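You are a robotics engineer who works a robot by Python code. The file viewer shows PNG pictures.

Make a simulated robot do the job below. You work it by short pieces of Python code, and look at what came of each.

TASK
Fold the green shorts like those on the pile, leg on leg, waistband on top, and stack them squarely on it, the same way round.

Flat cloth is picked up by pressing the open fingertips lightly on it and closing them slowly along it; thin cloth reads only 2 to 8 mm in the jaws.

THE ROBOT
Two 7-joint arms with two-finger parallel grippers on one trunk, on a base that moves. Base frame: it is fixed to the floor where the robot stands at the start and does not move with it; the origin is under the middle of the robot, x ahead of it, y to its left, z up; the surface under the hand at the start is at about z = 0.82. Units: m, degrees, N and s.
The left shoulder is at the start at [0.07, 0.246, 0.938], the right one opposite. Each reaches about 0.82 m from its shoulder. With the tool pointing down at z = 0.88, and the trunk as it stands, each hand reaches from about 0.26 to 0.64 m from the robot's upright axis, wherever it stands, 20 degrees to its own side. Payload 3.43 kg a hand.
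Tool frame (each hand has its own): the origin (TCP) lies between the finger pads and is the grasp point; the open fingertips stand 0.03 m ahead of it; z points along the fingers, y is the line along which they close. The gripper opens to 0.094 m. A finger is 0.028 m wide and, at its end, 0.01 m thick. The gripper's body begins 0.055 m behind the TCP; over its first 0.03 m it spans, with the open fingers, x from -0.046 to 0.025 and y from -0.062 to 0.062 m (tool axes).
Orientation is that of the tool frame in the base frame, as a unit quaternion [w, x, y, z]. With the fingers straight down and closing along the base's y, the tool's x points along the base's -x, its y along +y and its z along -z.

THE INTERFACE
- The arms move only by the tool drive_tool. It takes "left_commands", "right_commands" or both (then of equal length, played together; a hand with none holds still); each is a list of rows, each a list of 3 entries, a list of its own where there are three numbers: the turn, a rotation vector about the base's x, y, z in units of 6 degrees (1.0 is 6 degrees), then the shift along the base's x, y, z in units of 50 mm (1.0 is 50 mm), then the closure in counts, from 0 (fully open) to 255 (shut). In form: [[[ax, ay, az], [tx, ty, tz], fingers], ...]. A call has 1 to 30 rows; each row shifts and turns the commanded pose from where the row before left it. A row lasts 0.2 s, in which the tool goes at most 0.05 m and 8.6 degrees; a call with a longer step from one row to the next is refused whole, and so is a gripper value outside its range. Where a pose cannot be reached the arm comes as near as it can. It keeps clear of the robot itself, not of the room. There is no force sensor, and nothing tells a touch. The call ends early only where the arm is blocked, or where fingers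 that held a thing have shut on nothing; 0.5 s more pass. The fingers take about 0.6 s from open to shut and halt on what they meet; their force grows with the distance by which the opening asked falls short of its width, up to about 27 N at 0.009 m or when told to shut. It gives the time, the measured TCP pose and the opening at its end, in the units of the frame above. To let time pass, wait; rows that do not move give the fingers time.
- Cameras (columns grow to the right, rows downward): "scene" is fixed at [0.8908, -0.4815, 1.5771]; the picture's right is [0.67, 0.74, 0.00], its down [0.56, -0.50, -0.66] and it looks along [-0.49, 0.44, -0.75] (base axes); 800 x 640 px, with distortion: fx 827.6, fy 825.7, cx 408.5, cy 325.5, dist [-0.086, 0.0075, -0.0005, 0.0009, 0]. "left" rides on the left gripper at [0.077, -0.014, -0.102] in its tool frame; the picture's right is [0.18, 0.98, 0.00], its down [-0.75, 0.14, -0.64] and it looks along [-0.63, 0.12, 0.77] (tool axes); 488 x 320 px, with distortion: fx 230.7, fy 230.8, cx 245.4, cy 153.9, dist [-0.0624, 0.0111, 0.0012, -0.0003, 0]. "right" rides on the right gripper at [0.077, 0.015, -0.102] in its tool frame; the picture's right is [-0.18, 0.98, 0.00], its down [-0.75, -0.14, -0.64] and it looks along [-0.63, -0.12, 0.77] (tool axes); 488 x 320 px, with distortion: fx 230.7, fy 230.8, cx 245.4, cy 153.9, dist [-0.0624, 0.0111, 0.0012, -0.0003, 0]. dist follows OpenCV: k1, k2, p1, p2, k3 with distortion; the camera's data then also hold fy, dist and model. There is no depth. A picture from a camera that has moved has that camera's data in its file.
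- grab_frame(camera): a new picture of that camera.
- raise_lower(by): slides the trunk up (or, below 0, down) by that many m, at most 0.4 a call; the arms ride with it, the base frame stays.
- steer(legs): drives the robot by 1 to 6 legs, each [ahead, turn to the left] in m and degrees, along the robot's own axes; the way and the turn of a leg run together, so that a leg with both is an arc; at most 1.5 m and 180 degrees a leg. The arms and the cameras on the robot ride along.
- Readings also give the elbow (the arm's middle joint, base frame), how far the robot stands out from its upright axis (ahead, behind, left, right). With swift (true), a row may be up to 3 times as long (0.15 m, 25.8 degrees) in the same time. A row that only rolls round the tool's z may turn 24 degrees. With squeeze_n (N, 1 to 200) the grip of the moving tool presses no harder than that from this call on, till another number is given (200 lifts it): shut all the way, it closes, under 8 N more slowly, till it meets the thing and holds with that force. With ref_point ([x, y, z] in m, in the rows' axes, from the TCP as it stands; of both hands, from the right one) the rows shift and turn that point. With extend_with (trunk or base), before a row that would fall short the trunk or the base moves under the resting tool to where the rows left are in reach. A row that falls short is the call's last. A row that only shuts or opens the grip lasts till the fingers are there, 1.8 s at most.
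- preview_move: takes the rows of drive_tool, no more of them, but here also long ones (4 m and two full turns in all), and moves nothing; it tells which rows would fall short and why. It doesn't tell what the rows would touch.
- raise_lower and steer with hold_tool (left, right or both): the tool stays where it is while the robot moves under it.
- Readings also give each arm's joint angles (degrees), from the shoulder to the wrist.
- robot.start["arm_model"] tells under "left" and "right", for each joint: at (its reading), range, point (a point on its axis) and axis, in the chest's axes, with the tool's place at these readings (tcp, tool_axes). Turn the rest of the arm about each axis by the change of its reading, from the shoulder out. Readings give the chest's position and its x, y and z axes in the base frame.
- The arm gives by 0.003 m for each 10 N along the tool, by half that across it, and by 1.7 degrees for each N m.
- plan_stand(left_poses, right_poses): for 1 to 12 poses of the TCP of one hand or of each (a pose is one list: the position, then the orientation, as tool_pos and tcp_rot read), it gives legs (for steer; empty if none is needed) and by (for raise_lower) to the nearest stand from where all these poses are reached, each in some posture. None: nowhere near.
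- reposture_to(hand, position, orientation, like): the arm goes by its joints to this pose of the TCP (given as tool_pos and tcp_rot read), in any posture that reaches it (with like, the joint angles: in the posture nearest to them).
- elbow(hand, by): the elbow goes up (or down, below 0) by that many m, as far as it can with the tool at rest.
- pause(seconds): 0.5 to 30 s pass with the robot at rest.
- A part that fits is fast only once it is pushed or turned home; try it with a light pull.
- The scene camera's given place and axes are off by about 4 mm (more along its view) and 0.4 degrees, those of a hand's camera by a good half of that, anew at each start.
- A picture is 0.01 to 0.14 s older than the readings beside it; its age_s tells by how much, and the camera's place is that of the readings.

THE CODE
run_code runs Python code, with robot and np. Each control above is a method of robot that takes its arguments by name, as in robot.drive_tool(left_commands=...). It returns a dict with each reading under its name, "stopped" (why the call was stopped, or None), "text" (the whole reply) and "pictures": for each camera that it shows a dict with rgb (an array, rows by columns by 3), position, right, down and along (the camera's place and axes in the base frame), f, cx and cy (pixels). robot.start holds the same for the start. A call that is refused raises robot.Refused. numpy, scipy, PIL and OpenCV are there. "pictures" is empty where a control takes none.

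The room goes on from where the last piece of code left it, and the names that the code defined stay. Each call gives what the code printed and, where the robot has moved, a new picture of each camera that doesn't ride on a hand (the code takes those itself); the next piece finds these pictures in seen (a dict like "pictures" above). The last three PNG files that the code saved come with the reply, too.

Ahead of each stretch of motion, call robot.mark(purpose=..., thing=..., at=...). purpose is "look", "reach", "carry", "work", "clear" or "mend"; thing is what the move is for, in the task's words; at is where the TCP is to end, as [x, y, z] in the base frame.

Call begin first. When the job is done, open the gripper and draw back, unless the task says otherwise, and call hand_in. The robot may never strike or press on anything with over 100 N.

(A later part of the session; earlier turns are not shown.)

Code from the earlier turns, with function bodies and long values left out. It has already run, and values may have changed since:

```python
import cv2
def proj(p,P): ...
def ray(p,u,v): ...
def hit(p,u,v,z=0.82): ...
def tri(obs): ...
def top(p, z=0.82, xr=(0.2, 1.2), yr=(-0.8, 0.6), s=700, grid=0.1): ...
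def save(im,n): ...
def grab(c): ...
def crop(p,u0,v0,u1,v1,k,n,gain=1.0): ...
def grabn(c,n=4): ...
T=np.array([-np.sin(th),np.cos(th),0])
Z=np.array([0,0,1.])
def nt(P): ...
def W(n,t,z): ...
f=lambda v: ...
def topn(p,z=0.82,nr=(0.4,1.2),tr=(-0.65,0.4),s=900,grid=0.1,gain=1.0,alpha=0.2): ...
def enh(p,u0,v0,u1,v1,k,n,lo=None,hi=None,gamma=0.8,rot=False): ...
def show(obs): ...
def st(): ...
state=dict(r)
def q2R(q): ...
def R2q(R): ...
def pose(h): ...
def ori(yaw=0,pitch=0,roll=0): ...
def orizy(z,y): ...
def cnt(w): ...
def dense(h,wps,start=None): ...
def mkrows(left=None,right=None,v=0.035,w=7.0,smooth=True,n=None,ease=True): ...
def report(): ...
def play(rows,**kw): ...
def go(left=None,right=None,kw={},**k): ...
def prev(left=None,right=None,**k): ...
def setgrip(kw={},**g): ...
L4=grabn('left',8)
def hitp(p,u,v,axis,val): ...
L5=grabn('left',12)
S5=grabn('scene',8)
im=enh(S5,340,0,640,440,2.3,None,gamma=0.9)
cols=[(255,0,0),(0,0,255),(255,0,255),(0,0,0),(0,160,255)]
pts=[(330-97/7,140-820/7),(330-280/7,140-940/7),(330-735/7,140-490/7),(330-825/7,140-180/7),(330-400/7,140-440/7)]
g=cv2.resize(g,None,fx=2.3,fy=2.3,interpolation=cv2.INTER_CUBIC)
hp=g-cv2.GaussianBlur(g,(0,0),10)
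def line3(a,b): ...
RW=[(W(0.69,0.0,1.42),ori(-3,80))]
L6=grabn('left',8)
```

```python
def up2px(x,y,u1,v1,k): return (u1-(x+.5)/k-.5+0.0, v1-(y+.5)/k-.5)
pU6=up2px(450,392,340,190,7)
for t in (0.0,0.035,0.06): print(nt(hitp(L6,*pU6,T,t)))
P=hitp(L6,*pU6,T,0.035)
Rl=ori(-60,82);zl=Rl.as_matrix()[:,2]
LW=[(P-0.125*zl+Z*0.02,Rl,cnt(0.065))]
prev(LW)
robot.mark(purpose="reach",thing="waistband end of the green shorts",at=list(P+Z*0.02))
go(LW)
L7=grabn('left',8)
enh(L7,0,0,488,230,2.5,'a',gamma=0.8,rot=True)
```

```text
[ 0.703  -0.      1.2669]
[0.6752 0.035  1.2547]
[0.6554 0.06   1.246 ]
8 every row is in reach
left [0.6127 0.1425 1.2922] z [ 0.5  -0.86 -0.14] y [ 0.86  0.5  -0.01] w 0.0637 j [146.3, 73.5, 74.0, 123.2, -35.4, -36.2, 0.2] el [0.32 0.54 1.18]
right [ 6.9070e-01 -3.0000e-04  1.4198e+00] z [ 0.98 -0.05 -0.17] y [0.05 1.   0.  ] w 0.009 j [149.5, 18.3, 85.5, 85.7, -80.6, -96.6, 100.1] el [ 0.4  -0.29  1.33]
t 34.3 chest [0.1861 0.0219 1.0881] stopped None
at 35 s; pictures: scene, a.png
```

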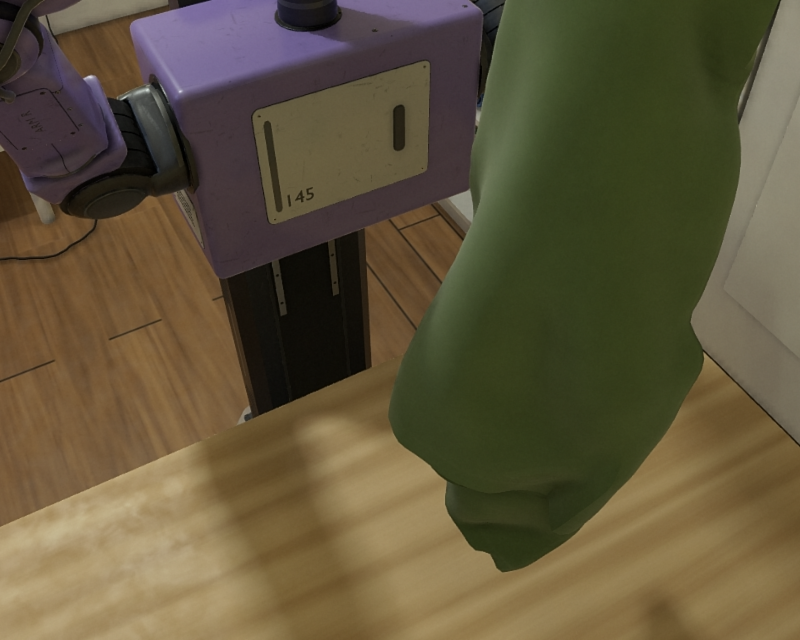

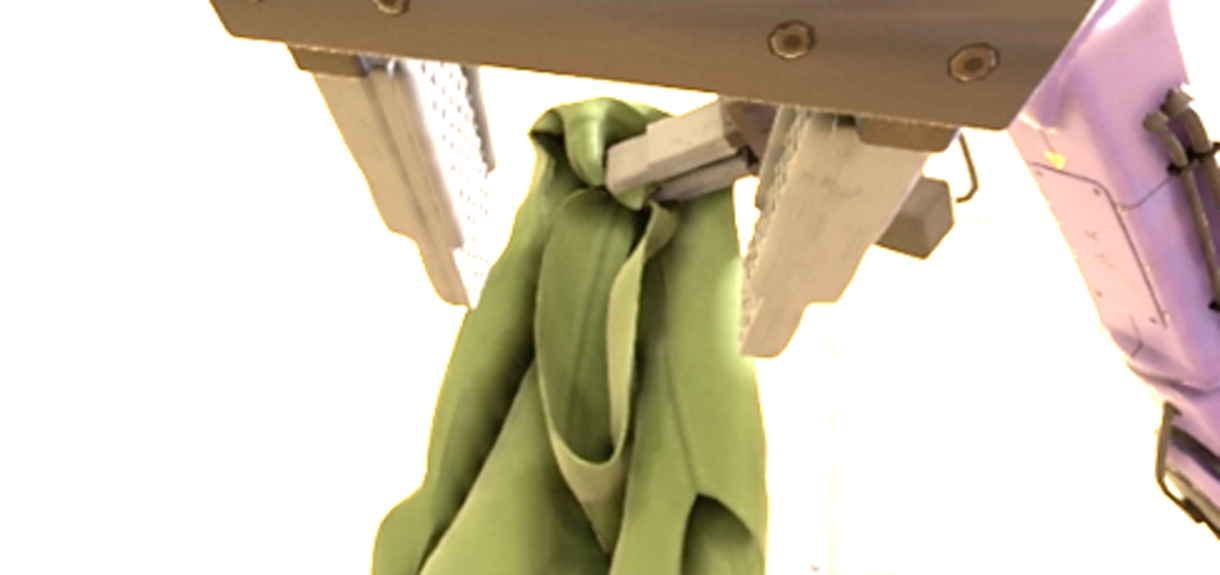

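```python
L7=grabn('left',16)
enh(L7,200,0,290,100,10,'a',gamma=0.8,rot=True)
enh(L7,180,110,290,200,10,'b',gamma=0.8,rot=True)
def hpass(p,u0,v0,u1,v1,k,n,sig=2,gain=12,rot=True):
    g=p['rgb'][v0:v1,u0:u1].astype(float).mean(2);g=cv2.resize(g,None,fx=k,fy=k,interpolation=cv2.INTER_CUBIC)
    hp=g-cv2.GaussianBlur(g,(0,0),sig*k);im=np.clip(128+hp*gain,0,255).astype(np.uint8)
    save(im[::-1,::-1].copy() if rot else im,n)
hpass(L7,200,0,290,100,10,'c')
```

```text
at 35 s; pictures: a.png, b.png, c.png
```

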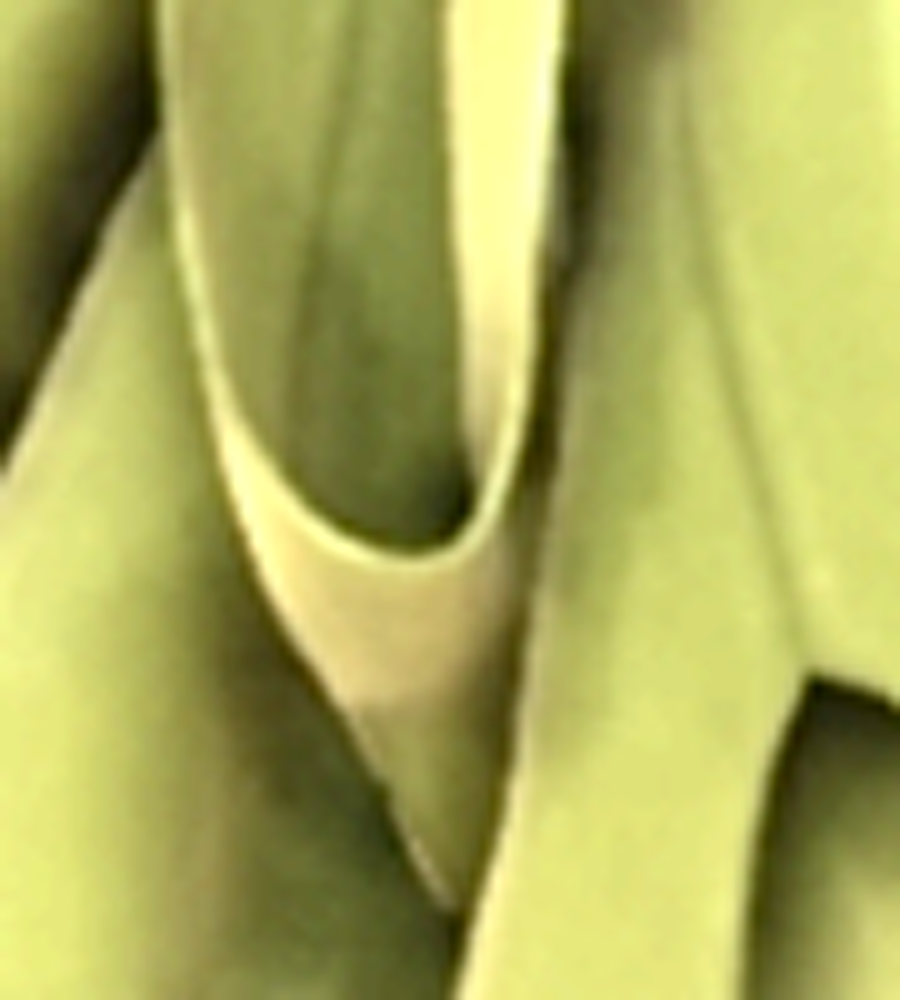

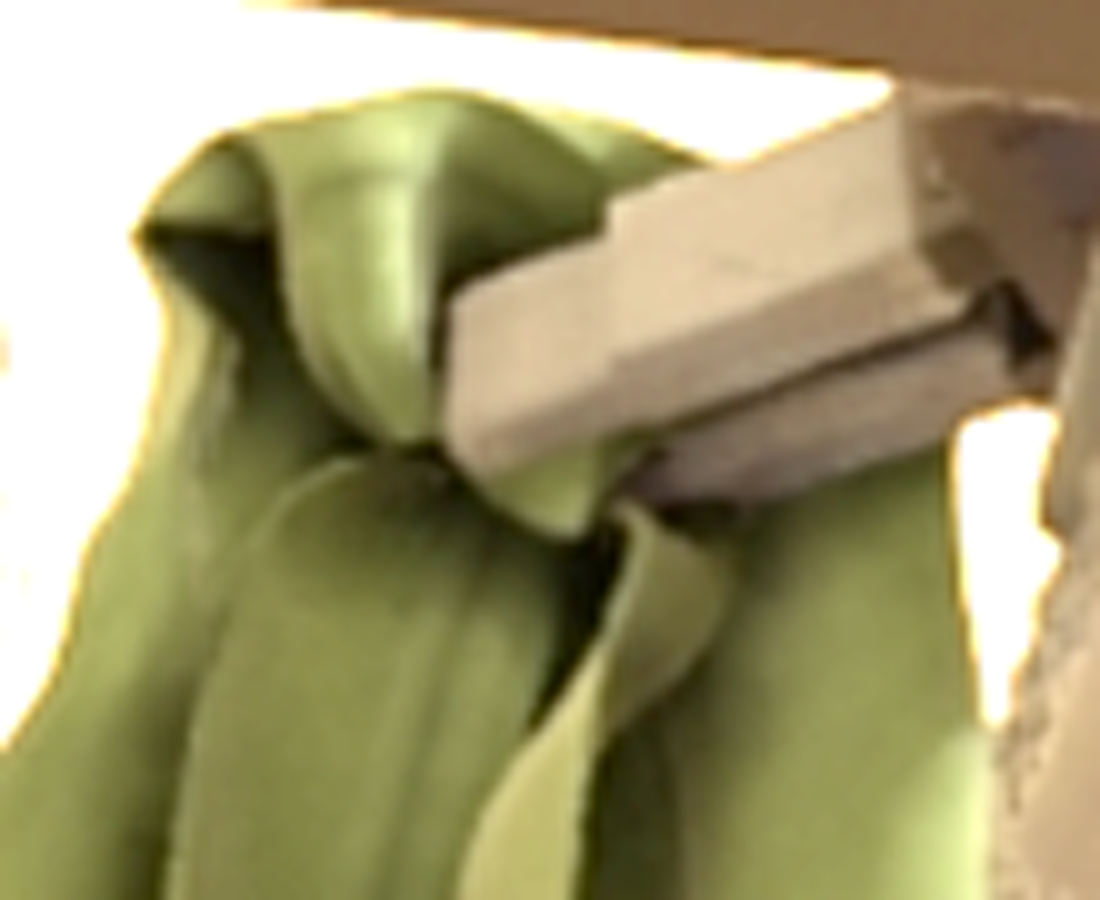

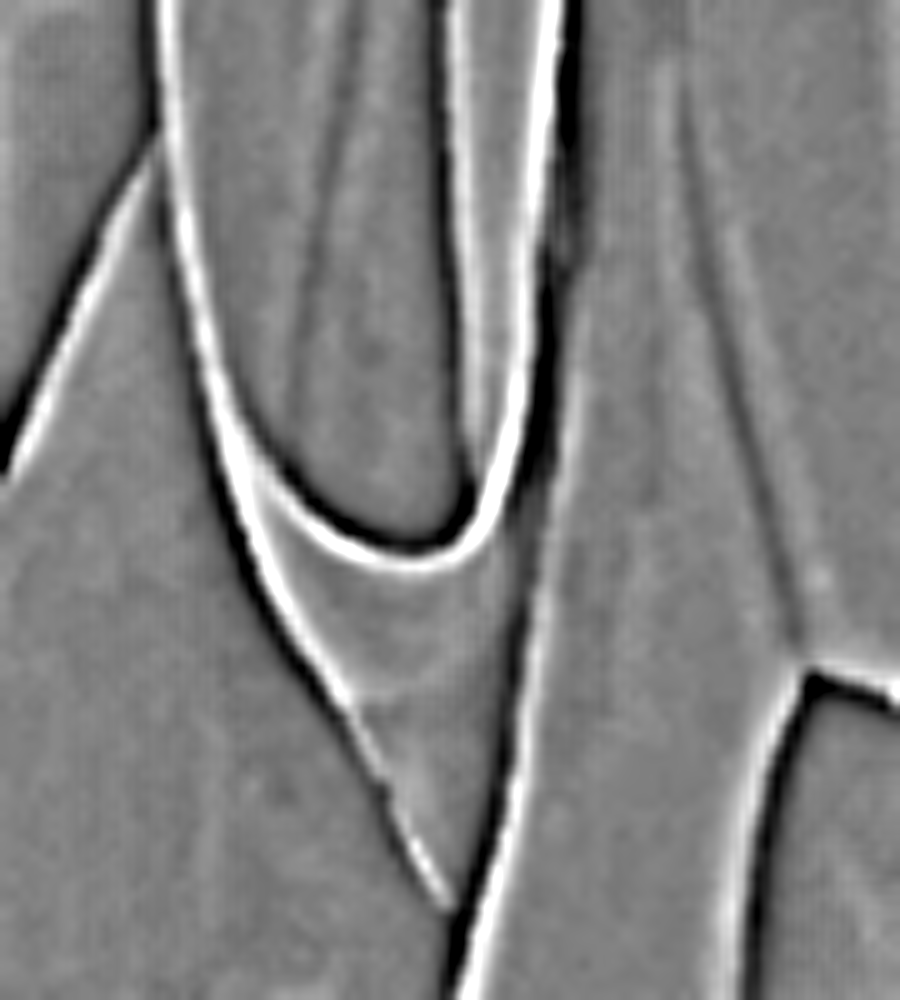

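```python
pU7=up2px(415,565,290,100,10)
XU=show([(L6,*pU6),(L7,*pU7)])
show([(L6,*up2px(608,452,340,190,7)),(L7,*up2px(810,672,290,100,10))])
show([(L6,*up2px(565,25,340,190,7)),(L7,*up2px(625,505,290,200,10))])
show([(L6,*up2px(470,545,340,190,7)),(L7,*up2px(455,910,290,100,10))])
R7=grabn('right',12)
enh(R7,120,0,340,180,5,'b',gamma=0.7,rot=True)
show([(R7,*up2px(148,150,340,130,5)),(L7,*up2px(135,235,290,200,10))])
im=enh(L5,195,110,245,200,12,None,gamma=1.0,rot=True,lo=20,hi=110);save(im,'a')
im=enh(L4,170,0,240,140,8,None,gamma=1.0,rot=True,lo=20,hi=130);save(im,'c')
```

```text
[0.6674 0.0441 1.2517] [array([-0.3,  0.1]), array([ 0.6, -0.2])]
[ 0.6544 -0.0164  1.2542] [array([ 0.4, -0.2]), array([-0.7,  0.4])]
[ 0.6993 -0.0108  1.4023] [array([0.1, 0.2]), array([-0.1, -0.3])]
[ 0.6937 -0.0154  1.2244] [array([-0.4,  0.1]), array([ 0.8, -0.2])]
[0.7552 0.0453 1.4224] [array([0.7, 1.1]), array([ 0.1, -0.7])]
at 35 s; pictures: b.png, a.png, c.png
```

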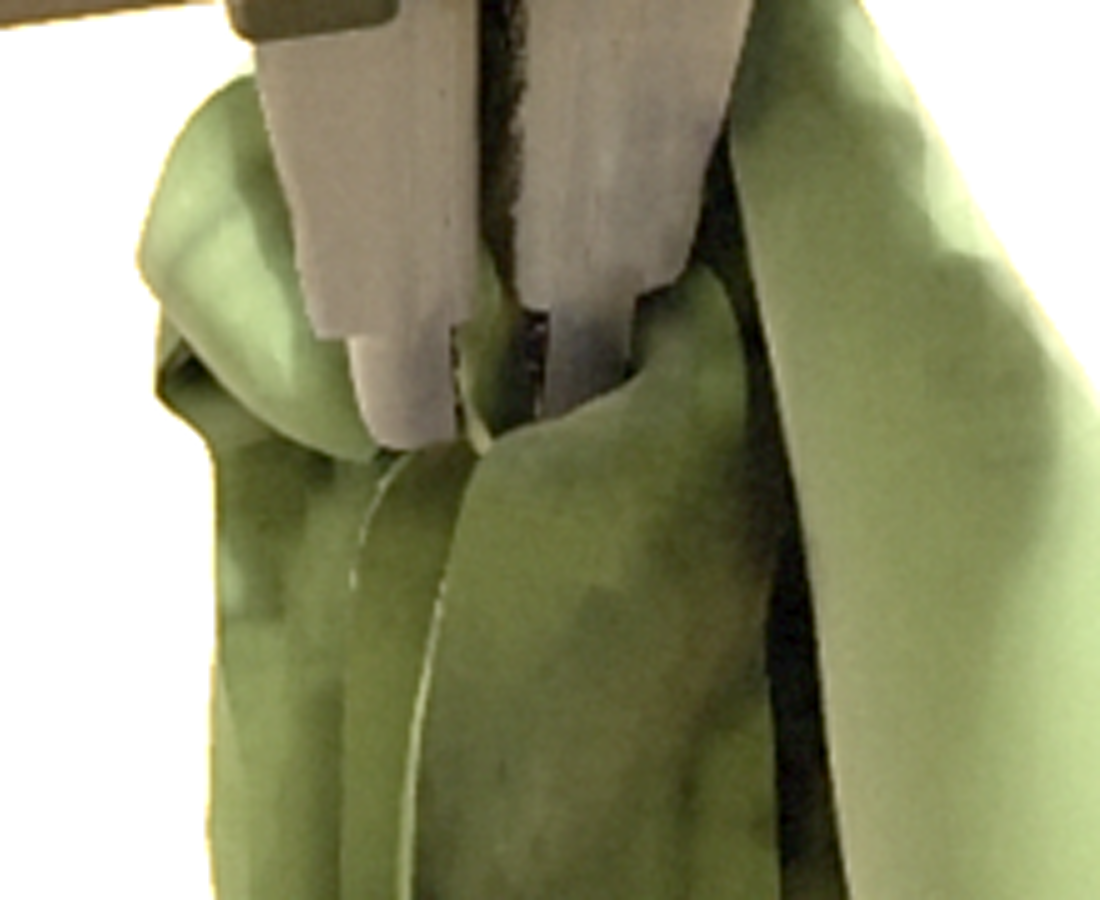

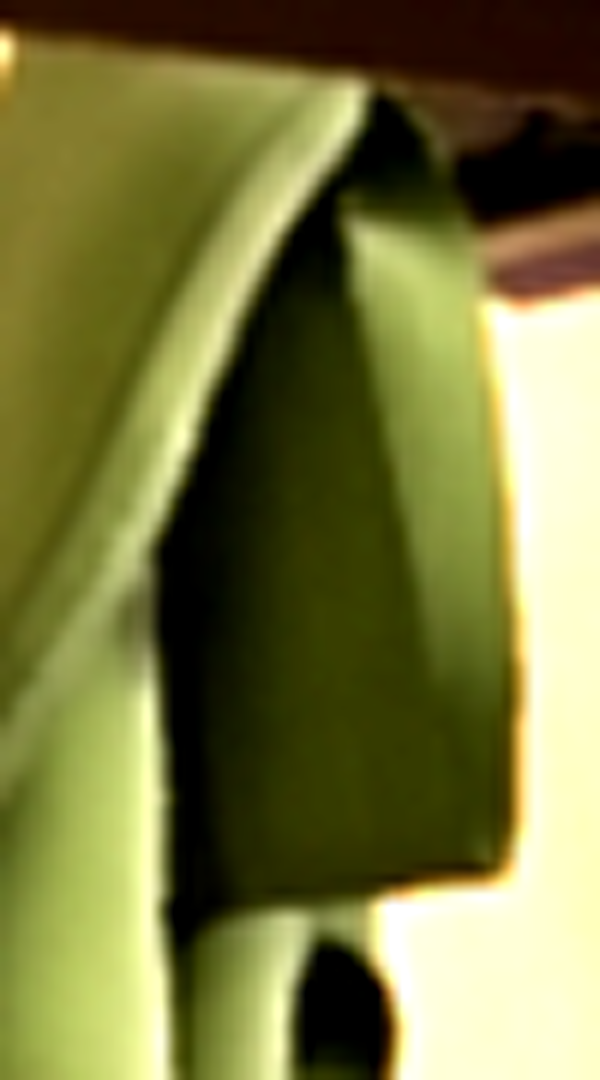

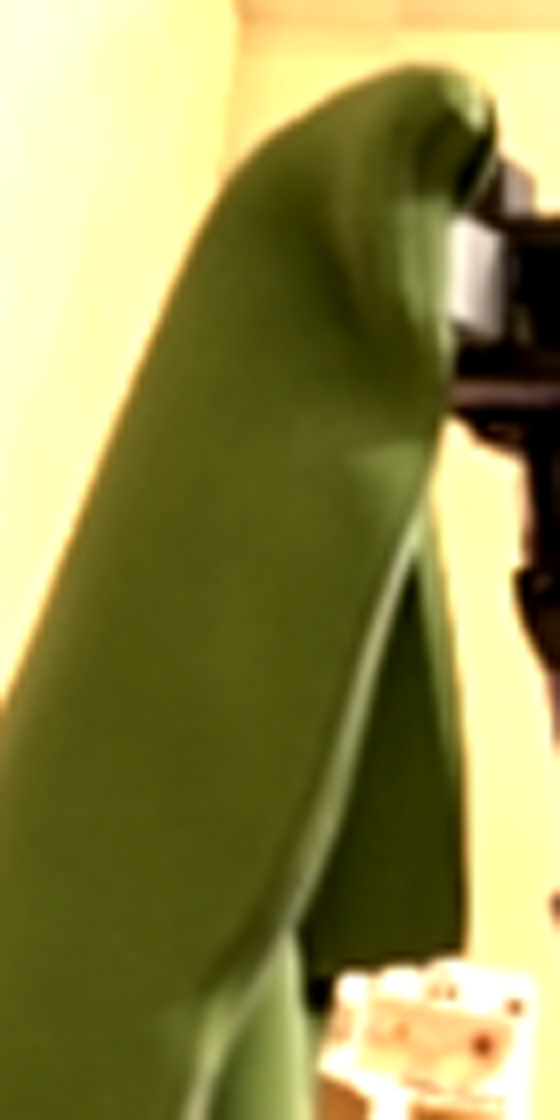

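```python
Rl=ori(-64,74);M=Rl.as_matrix();zl=M[:,2];yl=M[:,1];xl=M[:,0]
G=XU-0.016*xl+0.002*zl+0.003*yl
print(nt(G))
LW=[(G-0.05*zl,Rl,cnt(0.052)),(G,Rl,cnt(0.052))]
prev(LW)
robot.mark(purpose="reach",thing="waistband end of the green shorts",at=list(G))
go(LW,v=0.022)
L8=grabn('left',6)
enh(L8,0,0,488,230,2.5,'a',gamma=0.8,rot=True)
```

```text
[0.6729 0.0397 1.2665]
5 every row is in reach
left [0.6728 0.0396 1.2663] z [ 0.42 -0.87 -0.28] y [0.9  0.44 0.  ] w 0.0525 j [137.8, 49.3, 74.6, 108.5, -34.3, -32.0, -3.9] el [0.4  0.47 1.24]
right [ 6.9060e-01 -2.0000e-04  1.4198e+00] z [ 0.98 -0.05 -0.17] y [ 0.05  1.   -0.  ] w 0.009 j [149.5, 18.3, 85.6, 85.5, -80.5, -96.6, 100.0] el [ 0.4  -0.29  1.33]
t 36.6 chest [0.186  0.022  1.0872] stopped None
at 37 s; pictures: scene, a.png
```

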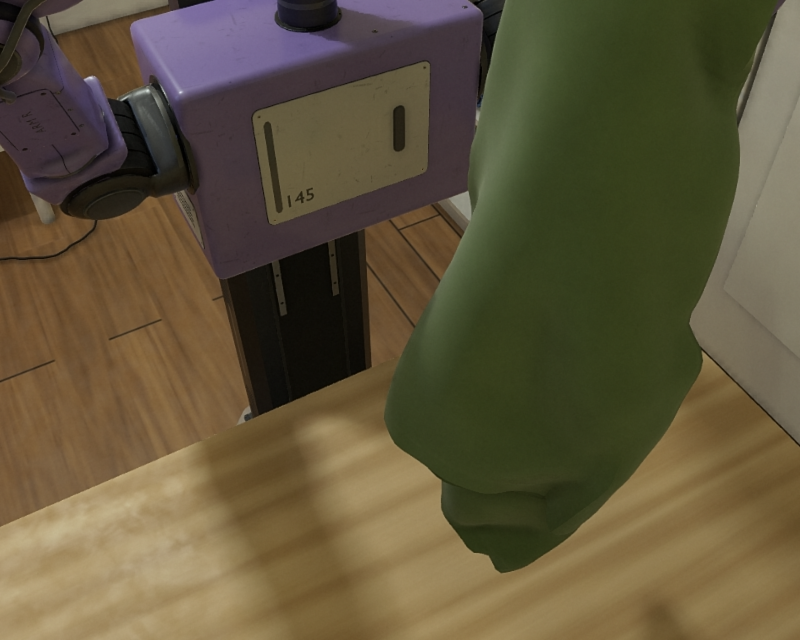

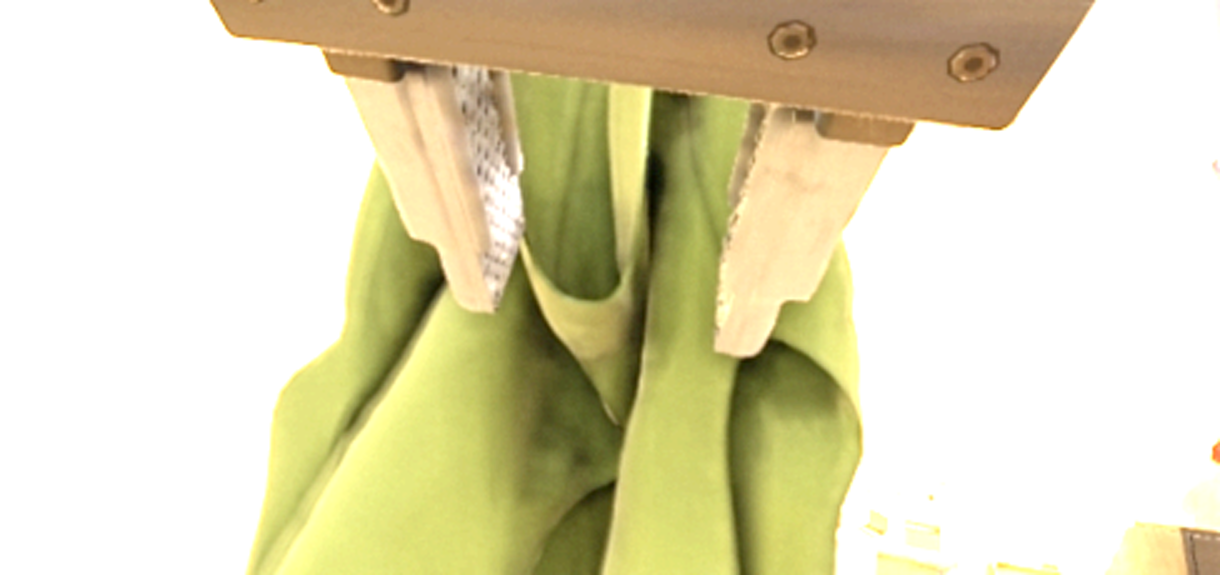

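```python
L8=grabn('left',12)
enh(L8,200,50,300,170,9,'a',gamma=0.9,rot=True)
def intool(h,X): p,R=pose(h);return np.round(R.inv().apply(X-p),4)
pU8=up2px(590,300,488,230,2.5)
X=show([(L7,*pU7),(L8,*pU8)]);print(intool('left',X))
print(proj(L8,XU),pU8)
X=show([(L7,*up2px(810,672,290,100,10)),(L8,*up2px(760,340,488,230,2.5))]);print(intool('left',X))
```

```text
[ 0.6995 -0.0046  1.2577] [array([0.5, 0.2]), array([-0.8, -0.3])]
[-0.0058  0.0048  0.0517]
[245.61339306 121.41888296] (251.3, 109.3)
[ 0.6494 -0.0059  1.2514] [array([-0.8, -1.5]), array([1.3, 2.2])]
[ 0.0059 -0.0409  0.0336]
at 38 s; pictures: a.png
```

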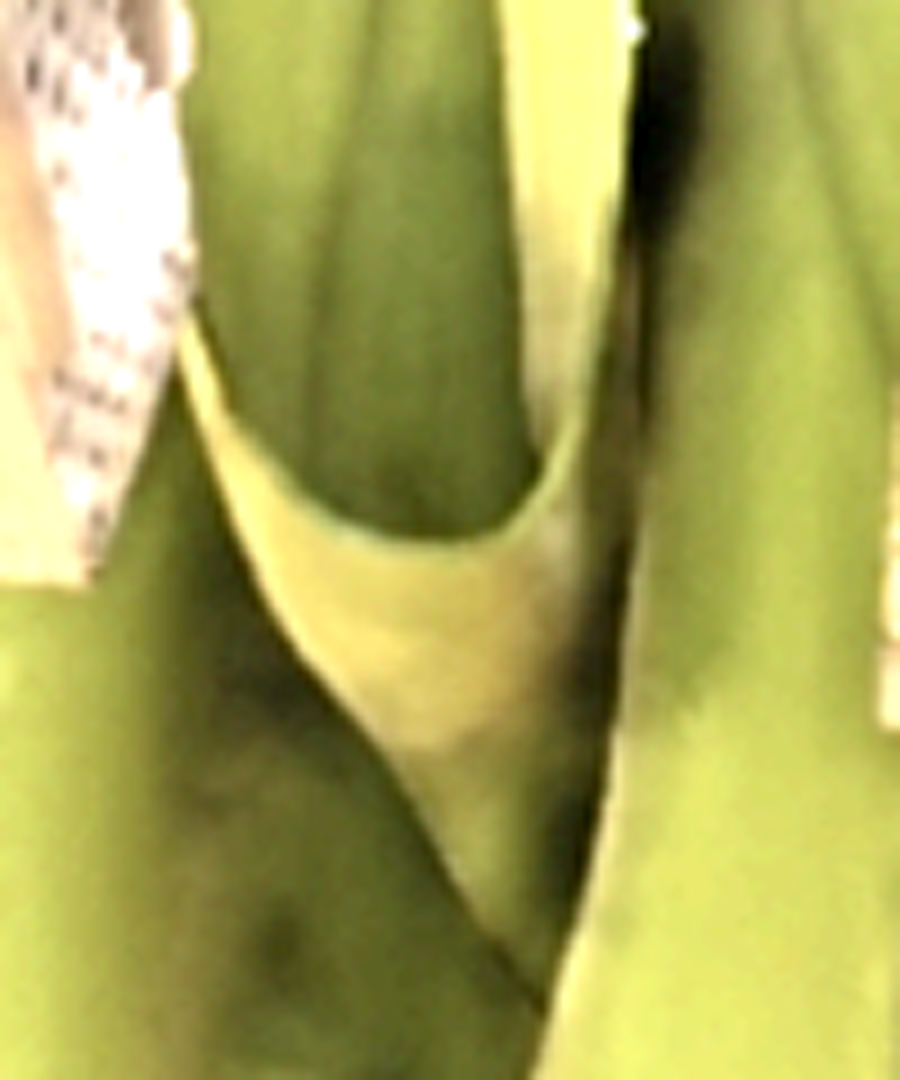

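```python
R8=grabn('right',12)
a=enh(R7,150,0,300,130,4,None,gamma=0.7,rot=True);b=enh(R8,150,0,300,130,4,None,gamma=0.7,rot=True);save(np.hstack([a,b]),'a')
pU8=up2px(445,550,300,170,9)
X=show([(L6,*pU6),(L7,*pU7),(L8,*pU8)]);print(intool('left',X))
X=show([(L7,*pU7),(L8,*pU8)]);print(intool('left',X))
X=show([(L6,*pU6),(L8,*pU8)]);print(intool('left',X))
for L in (L6,L7,L8): print(nt(L['position']),(XU-L['position'])@L['along'],(X-L['position'])@L['along'])
for zz in (0,0.01,0.02,0.03,0.04,0.05):
    Q=hitp(L8,*pU8,zl,(pose('left')[0]+zz*zl)@zl);print(nt(Q),intool('left',Q),proj(L7,Q)-pU7,proj(L6,Q)-pU6)
```

```text
[0.6725 0.0372 1.251 ] [array([-0.1, -1.4]), array([ 1.4, -1.8]), array([-2.,  8.])]
[ 0.0142 -0.0014  0.0061]
[ 0.7008 -0.0076  1.2579] [array([0., 0.]), array([-0.1, -0. ])]
[-0.007   0.0046  0.0549]
[0.6564 0.0608 1.2431] [array([ 1.1, -1.4]), array([-4.5,  5.9])]
[ 0.0295 -0.0056 -0.0189]
[0.4066 0.3735 1.1368] 0.4303622208009928 0.4085855635976233
[0.5433 0.2324 1.23  ] 0.2034802253060252 0.18197073428916463
[0.6077 0.1413 1.2201] 0.11720576557298078 0.09541631021757704
[0.6684 0.0443 1.2448] [ 0.0224 -0.002  -0.    ] [ 3.15791875 -8.26803921] [ 1.04054931 -3.39945386]
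[0.6743 0.0348 1.2472] [ 0.0171 -0.0008  0.01  ] [ 2.47515316 -6.41246403] [ 0.44753324 -3.76100765]
[0.6802 0.0254 1.2496] [0.0117 0.0005 0.02  ] [ 1.85779548 -4.73391662] [-0.11592368 -4.10448978]
[0.6861 0.0159 1.252 ] [0.0063 0.0017 0.03  ] [ 1.29688689 -3.20824212] [-0.65197621 -4.43122116]
[0.6921 0.0065 1.2544] [0.001  0.0029 0.04  ] [ 0.78503163 -1.81548523] [-1.16257476 -4.74239712]
[ 0.698  -0.003   1.2568] [-0.0044  0.0041  0.05  ] [ 0.31607064 -0.53901614] [-1.6494891  -5.03910196]
at 38 s; pictures: a.png
```

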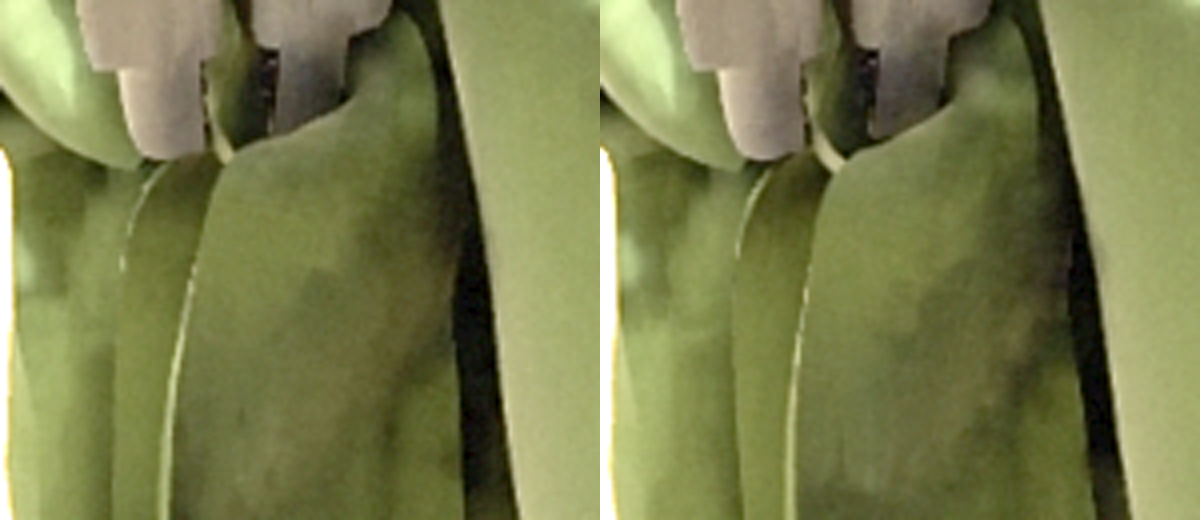

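```python
for px in [(590,420),(640,400),(200,350),(430,550)]:
    Q=hitp(L8,*up2px(*px,300,170,9),zl,(pose('left')[0]+0.025*zl)@zl);print(px,intool('left',Q))
G2=pose('left')[0]+0.006*yl+0.003*xl
go([(G2,Rl,cnt(0.036))],n=2)
state.update(robot.pause(seconds=0.6))
L9=grabn('left',12)
enh(L9,0,0,488,230,2.5,'a',gamma=0.8,rot=True);enh(L9,190,50,300,170,8,'b',gamma=0.9,rot=True)
```

```text
(590, 420) [-0.0033 -0.0072  0.025 ]
(640, 400) [-0.0056 -0.0105  0.025 ]
(200, 350) [-0.0039  0.0221  0.0249]
(430, 550) [0.0092 0.0021 0.025 ]
left [0.6782 0.0431 1.2635] z [ 0.42 -0.87 -0.28] y [0.9  0.43 0.  ] w 0.0365 j [136.8, 49.6, 75.0, 108.0, -33.8, -32.4, -5.2] el [0.41 0.47 1.24]
right [ 6.9070e-01 -5.0000e-04  1.4198e+00] z [ 0.98 -0.04 -0.17] y [0.05 1.   0.  ] w 0.009 j [149.5, 18.3, 85.6, 85.5, -80.5, -96.6, 100.0] el [ 0.4  -0.29  1.33]
t 39.1 chest [0.1861 0.0218 1.0872] stopped None
at 40 s; pictures: scene, a.png, b.png
```

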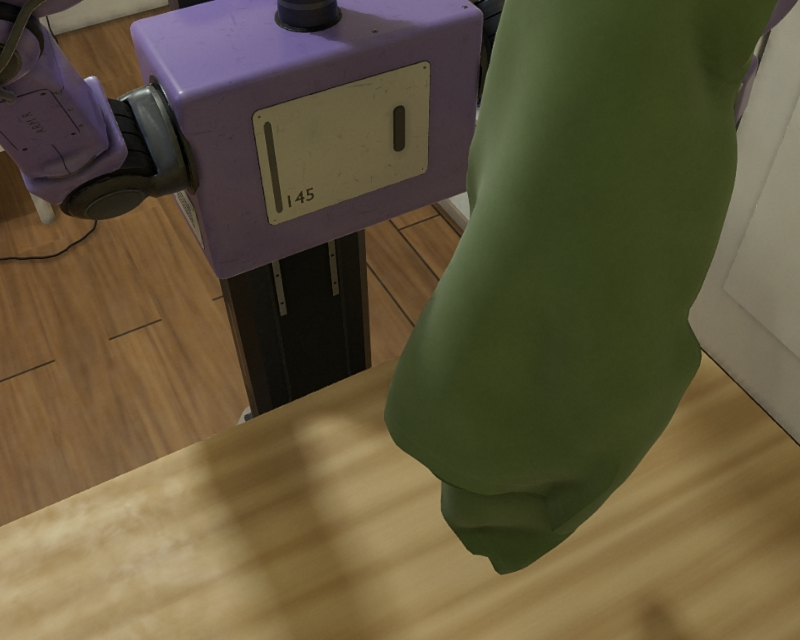

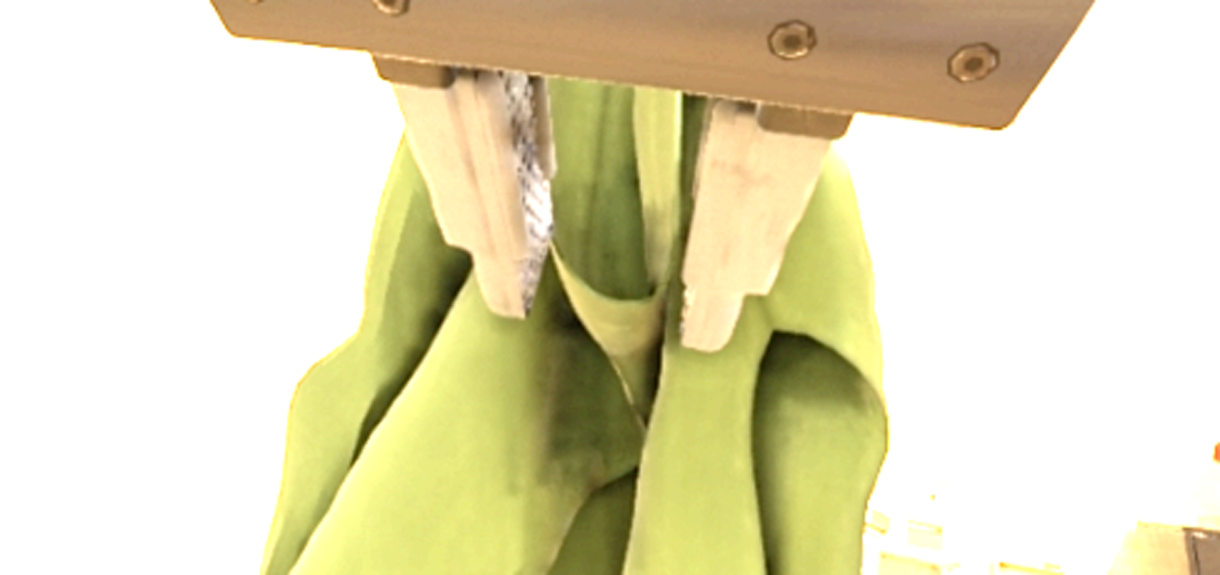

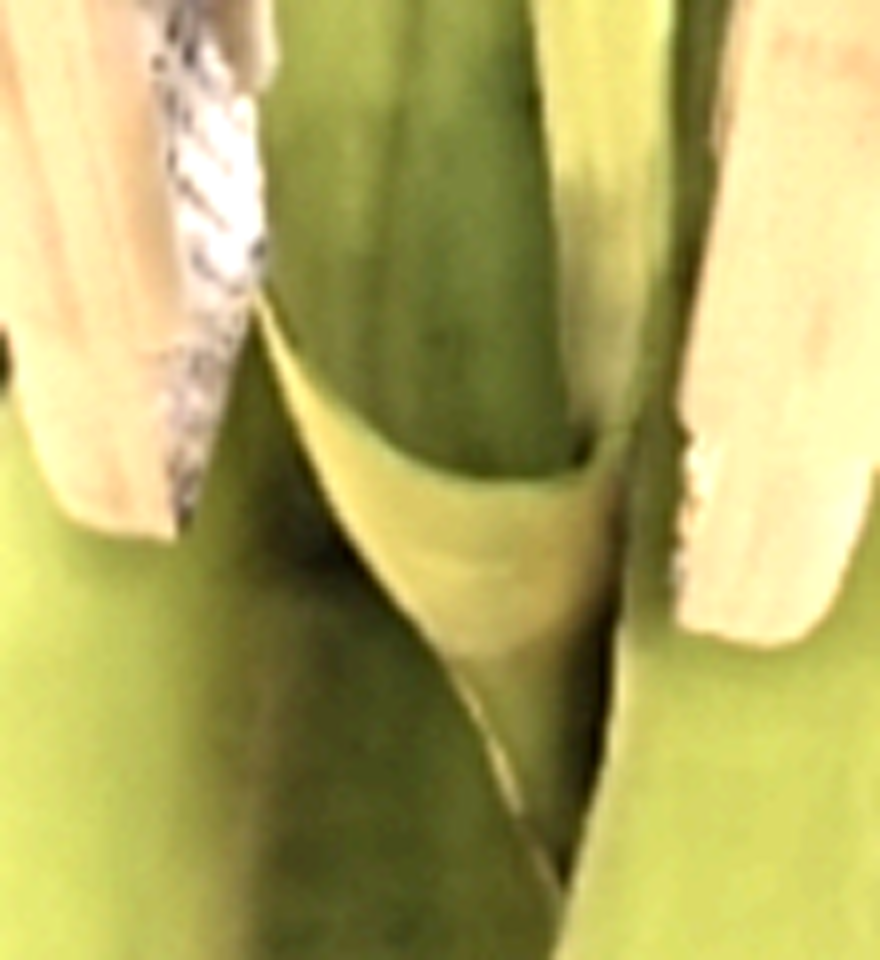

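```python
G3=pose('left')[0]-0.022*zl+0.016*yl-0.012*xl
robot.mark(purpose="reach",thing="waistband end of the green shorts",at=list(G3+0.045*zl))
go([(pose('left')[0]-0.018*zl+0.004*yl-0.003*xl,Rl,cnt(0.034)),(G3,Rl,cnt(0.028))],v=0.015)
state.update(robot.pause(seconds=0.8))
L10=grabn('left',12)
enh(L10,0,0,488,230,2.5,'a',gamma=0.8,rot=True);enh(L10,180,30,290,150,8,'b',gamma=0.9,rot=True)
```

```text
left [0.6843 0.0662 1.2811] z [ 0.42 -0.86 -0.28] y [0.9  0.44 0.  ] w 0.0275 j [136.9, 51.4, 76.5, 105.1, -30.1, -37.9, -6.6] el [0.4  0.48 1.23]
right [ 6.9080e-01 -5.0000e-04  1.4198e+00] z [ 0.98 -0.04 -0.17] y [0.05 1.   0.  ] w 0.009 j [149.5, 18.3, 85.6, 85.5, -80.5, -96.6, 100.0] el [ 0.4  -0.29  1.33]
t 41.4 chest [0.1861 0.0218 1.0872] stopped None
at 42 s; pictures: scene, a.png, b.png
```

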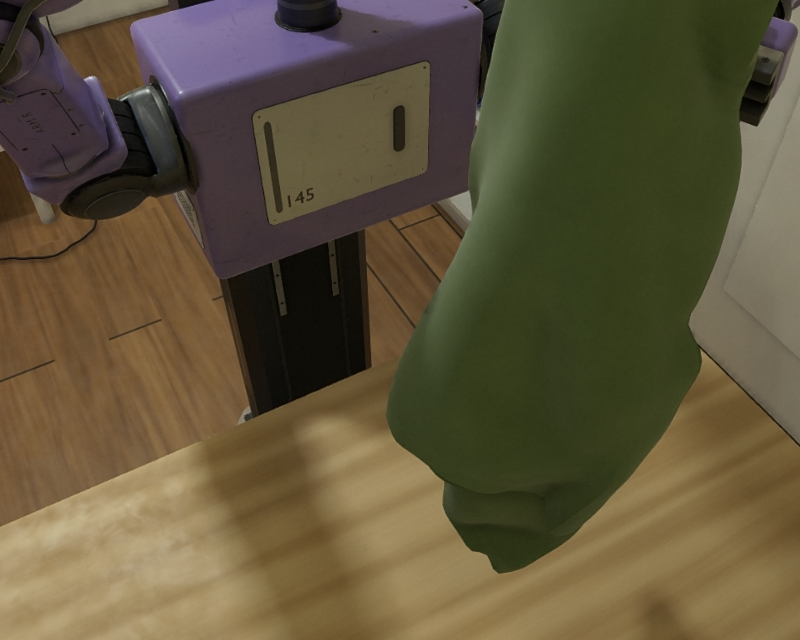

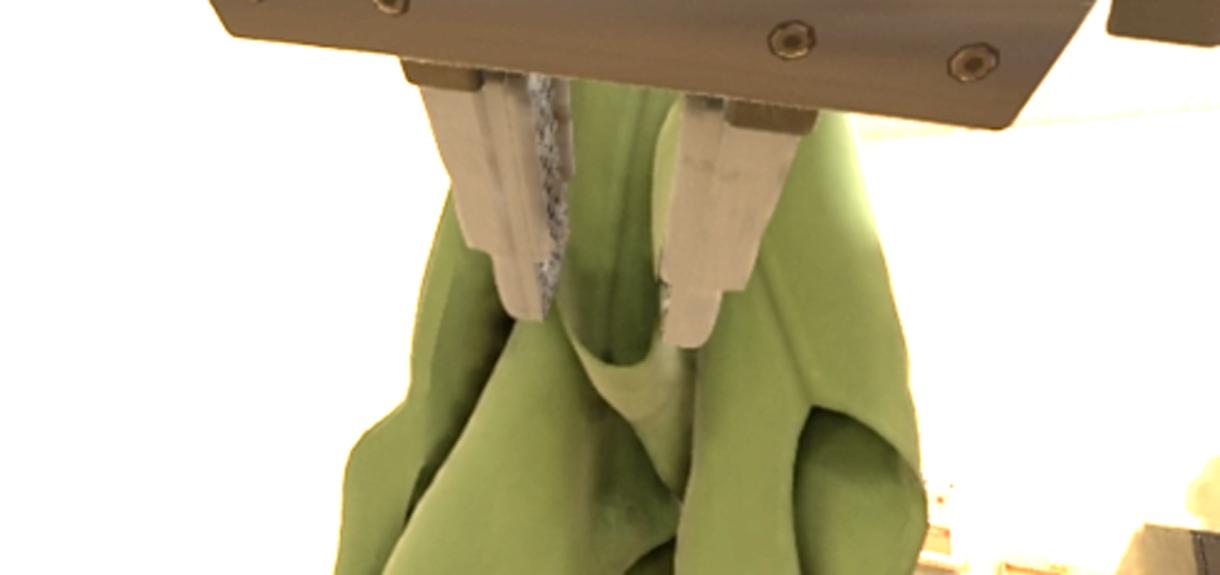

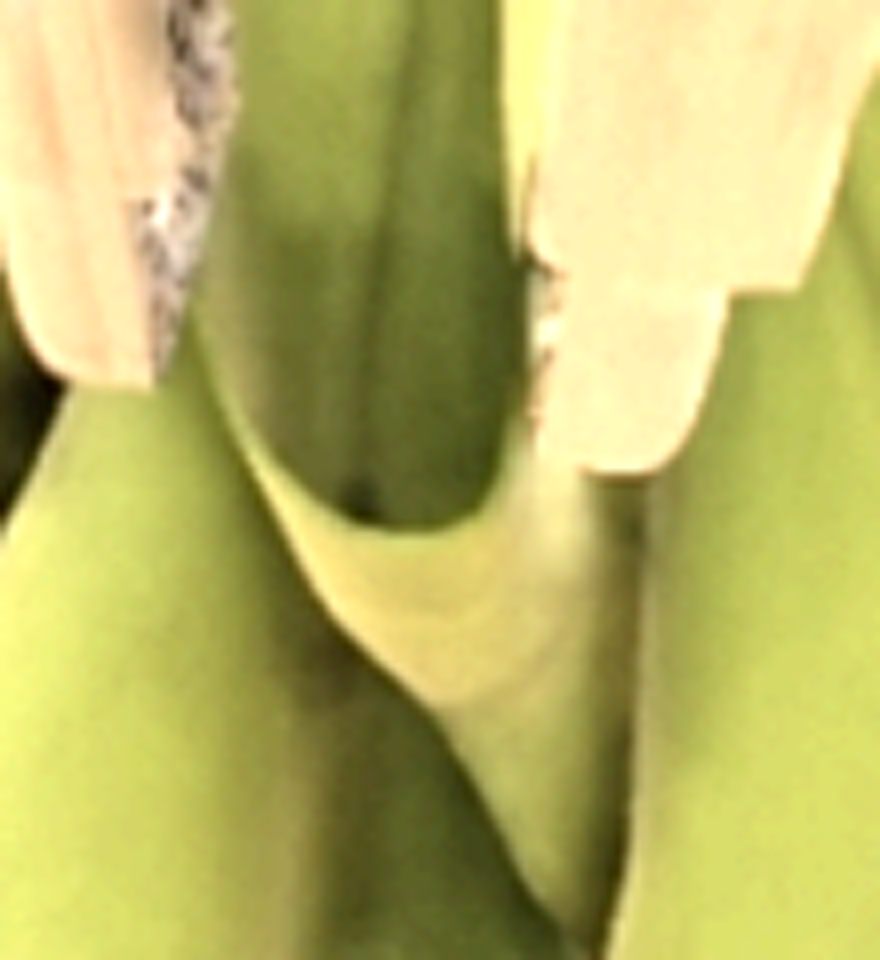

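```python
pU10=up2px(400,538,290,150,8)
for obs in ([(L7,*pU7),(L10,*pU10)],[(L6,*pU6),(L10,*pU10)]):
    X=show(obs);print(intool('left',X))
X=show([(L7,*up2px(810,672,290,100,10)),(L10,*up2px(812,406,488,230,2.5))]);print(intool('left',X))
X=show([(L7,*up2px(455,910,290,100,10)),(L10,*up2px(685,500,488,230,2.5))]);print(intool('left',X))
X=show([(L7,*up2px(420,490,488,230,2.5)),(L10,*up2px(410,400,488,230,2.5))]);print(intool('left',X))
X=show([(L7,*up2px(348,700,290,100,10)),(L10,*up2px(430,708,290,150,8))]);print(intool('left',X))
for zz in (0.01,0.02,0.03,0.04,0.05):
    print(zz,[intool('left',hitp(L10,*up2px(*px,290,150,8),zl,(pose('left')[0]+zz*zl)@zl)) for px in [(400,538),(215,370),(530,400),(650,500)]])
```

```text
[ 0.7847 -0.1354  1.2732] [array([-0. ,  0.3]), array([-0. , -0.3])]
[-0.0551  0.0017  0.2185]
[0.6997 0.0108 1.2593] [array([ 2.5, -1.7]), array([-6.6,  5.1])]
[ 0.0052 -0.0106  0.0604]
[ 0.6529 -0.0115  1.2531] [array([-0. , -0.1]), array([-0. ,  0.1])]
[ 0.011  -0.0624  0.0615]
[0.6817 0.0036 1.2241] [array([ 0.5, -1.1]), array([-0.7,  1.7])]
[ 0.0393 -0.0301  0.0688]
[0.7709 0.0275 1.2335] [array([-1. ,  1.1]), array([ 1.3, -1.4])]
[0.0258 0.0606 0.0832]
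[ 0.7131 -0.0174  1.2425] [array([ 0.2, -0.8]), array([-0.3,  1.1])]
[ 0.0126 -0.011   0.095 ]
0.01 [array([ 0.0308, -0.009 ,  0.0101]), array([0.0214, 0.0053, 0.0101]), array([ 0.0197, -0.0159,  0.01  ]), array([ 0.0253, -0.0244,  0.01  ])]
0.02 [array([ 0.0266, -0.0085,  0.0201]), array([0.0164, 0.0071, 0.0201]), array([ 0.0146, -0.016 ,  0.02  ]), array([ 0.0207, -0.0253,  0.02  ])]
0.03 [array([ 0.0225, -0.008 ,  0.03  ]), array([0.0115, 0.0089, 0.03  ]), array([ 0.0095, -0.0161,  0.03  ]), array([ 0.0161, -0.0261,  0.03  ])]
0.04 [array([ 0.0184, -0.0074,  0.04  ]), array([0.0065, 0.0106, 0.04  ]), array([ 0.0044, -0.0162,  0.04  ]), array([ 0.0115, -0.027 ,  0.04  ])]
0.05 [array([ 0.0142, -0.0069,  0.05  ]), array([0.0015, 0.0124, 0.05  ]), array([-0.0008, -0.0163,  0.05  ]), array([ 0.0069, -0.0278,  0.05  ])]
at 42 s; pictures: none, as the robot has not moved
```

```python
p0=pose('left')[0]
G4=p0+0.016*yl-0.003*xl+0.042*zl
robot.mark(purpose="reach",thing="waistband end of the green shorts",at=list(G4))
go([(p0+0.016*yl-0.003*xl+0.002*zl,Rl,cnt(0.028)),(G4,Rl,cnt(0.028))],v=0.012,ease=False)
L11=grabn('left',12)
enh(L11,0,0,488,230,2.5,'a',gamma=0.8,rot=True);enh(L11,180,60,300,190,8,'b',gamma=0.9,rot=True)
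```

```text
left [0.7172 0.0359 1.2727] z [ 0.42 -0.86 -0.28] y [ 0.9   0.44 -0.  ] w 0.0275 j [133.0, 44.0, 76.5, 98.4, -29.8, -34.7, -9.9] el [0.43 0.45 1.24]
right [ 6.9070e-01 -4.0000e-04  1.4198e+00] z [ 0.98 -0.05 -0.17] y [0.05 1.   0.  ] w 0.009 j [149.5, 18.3, 85.6, 85.5, -80.5, -96.6, 100.0] el [ 0.4  -0.29  1.33]
t 43.9 chest [0.1861 0.0219 1.0872] stopped None
at 45 s; pictures: scene, a.png, b.png
```

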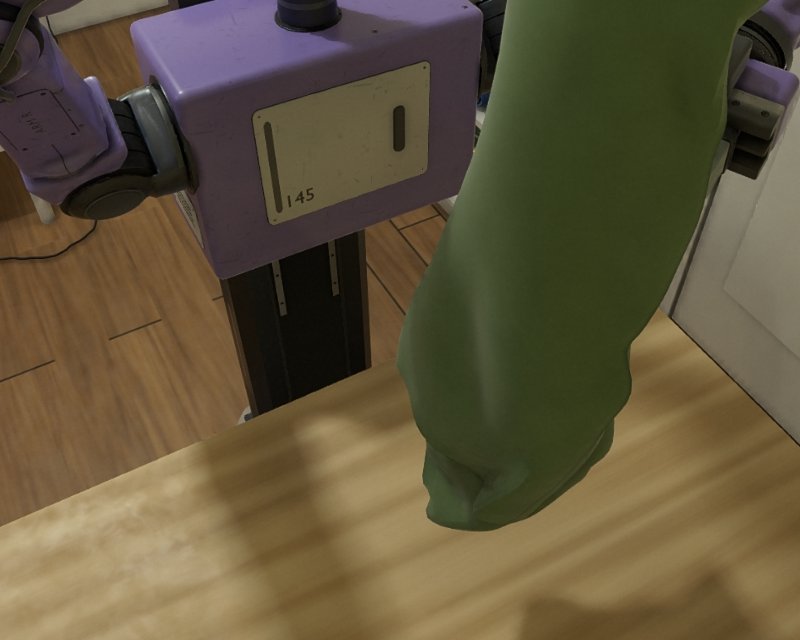

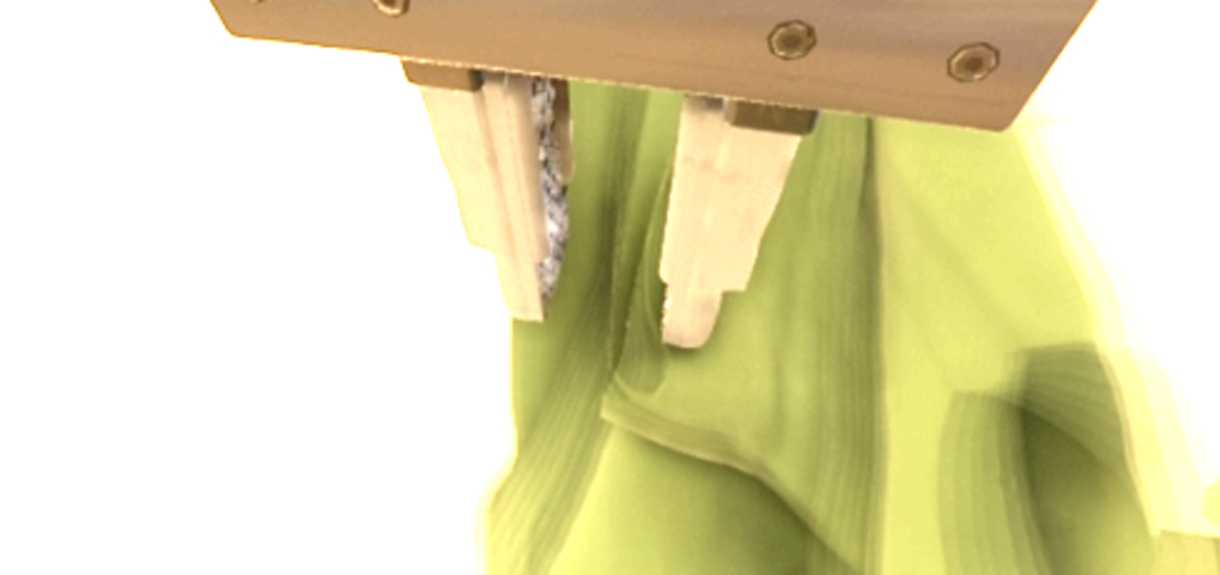

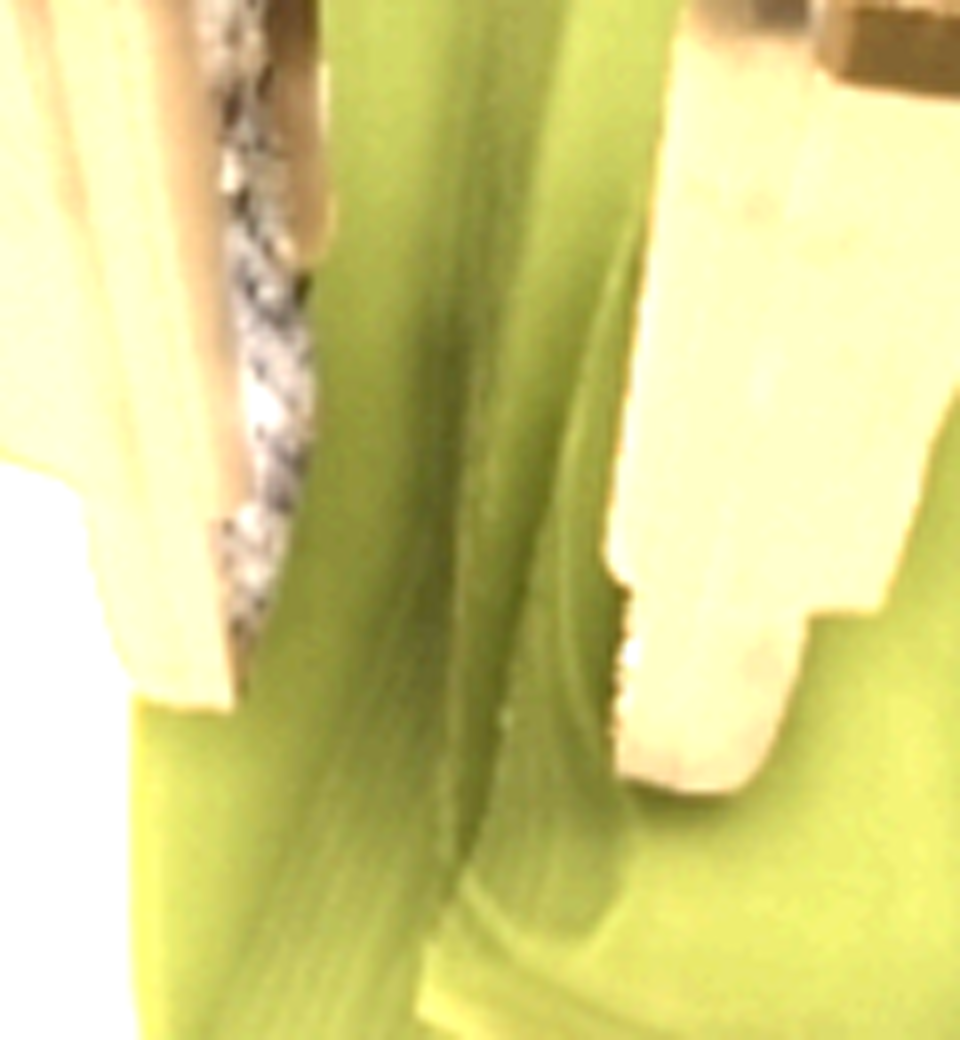

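```python
L11=grabn('left',6);R11=grabn('right',6)
enh(L11,0,0,488,230,2.5,'a',gamma=0.8,rot=True);enh(L11,150,20,300,190,6,'b',gamma=1.1,rot=True);enh(R11,120,0,340,180,4,'c',gamma=0.7,rot=True)
```

```text
at 48 s; pictures: a.png, b.png, c.png
```

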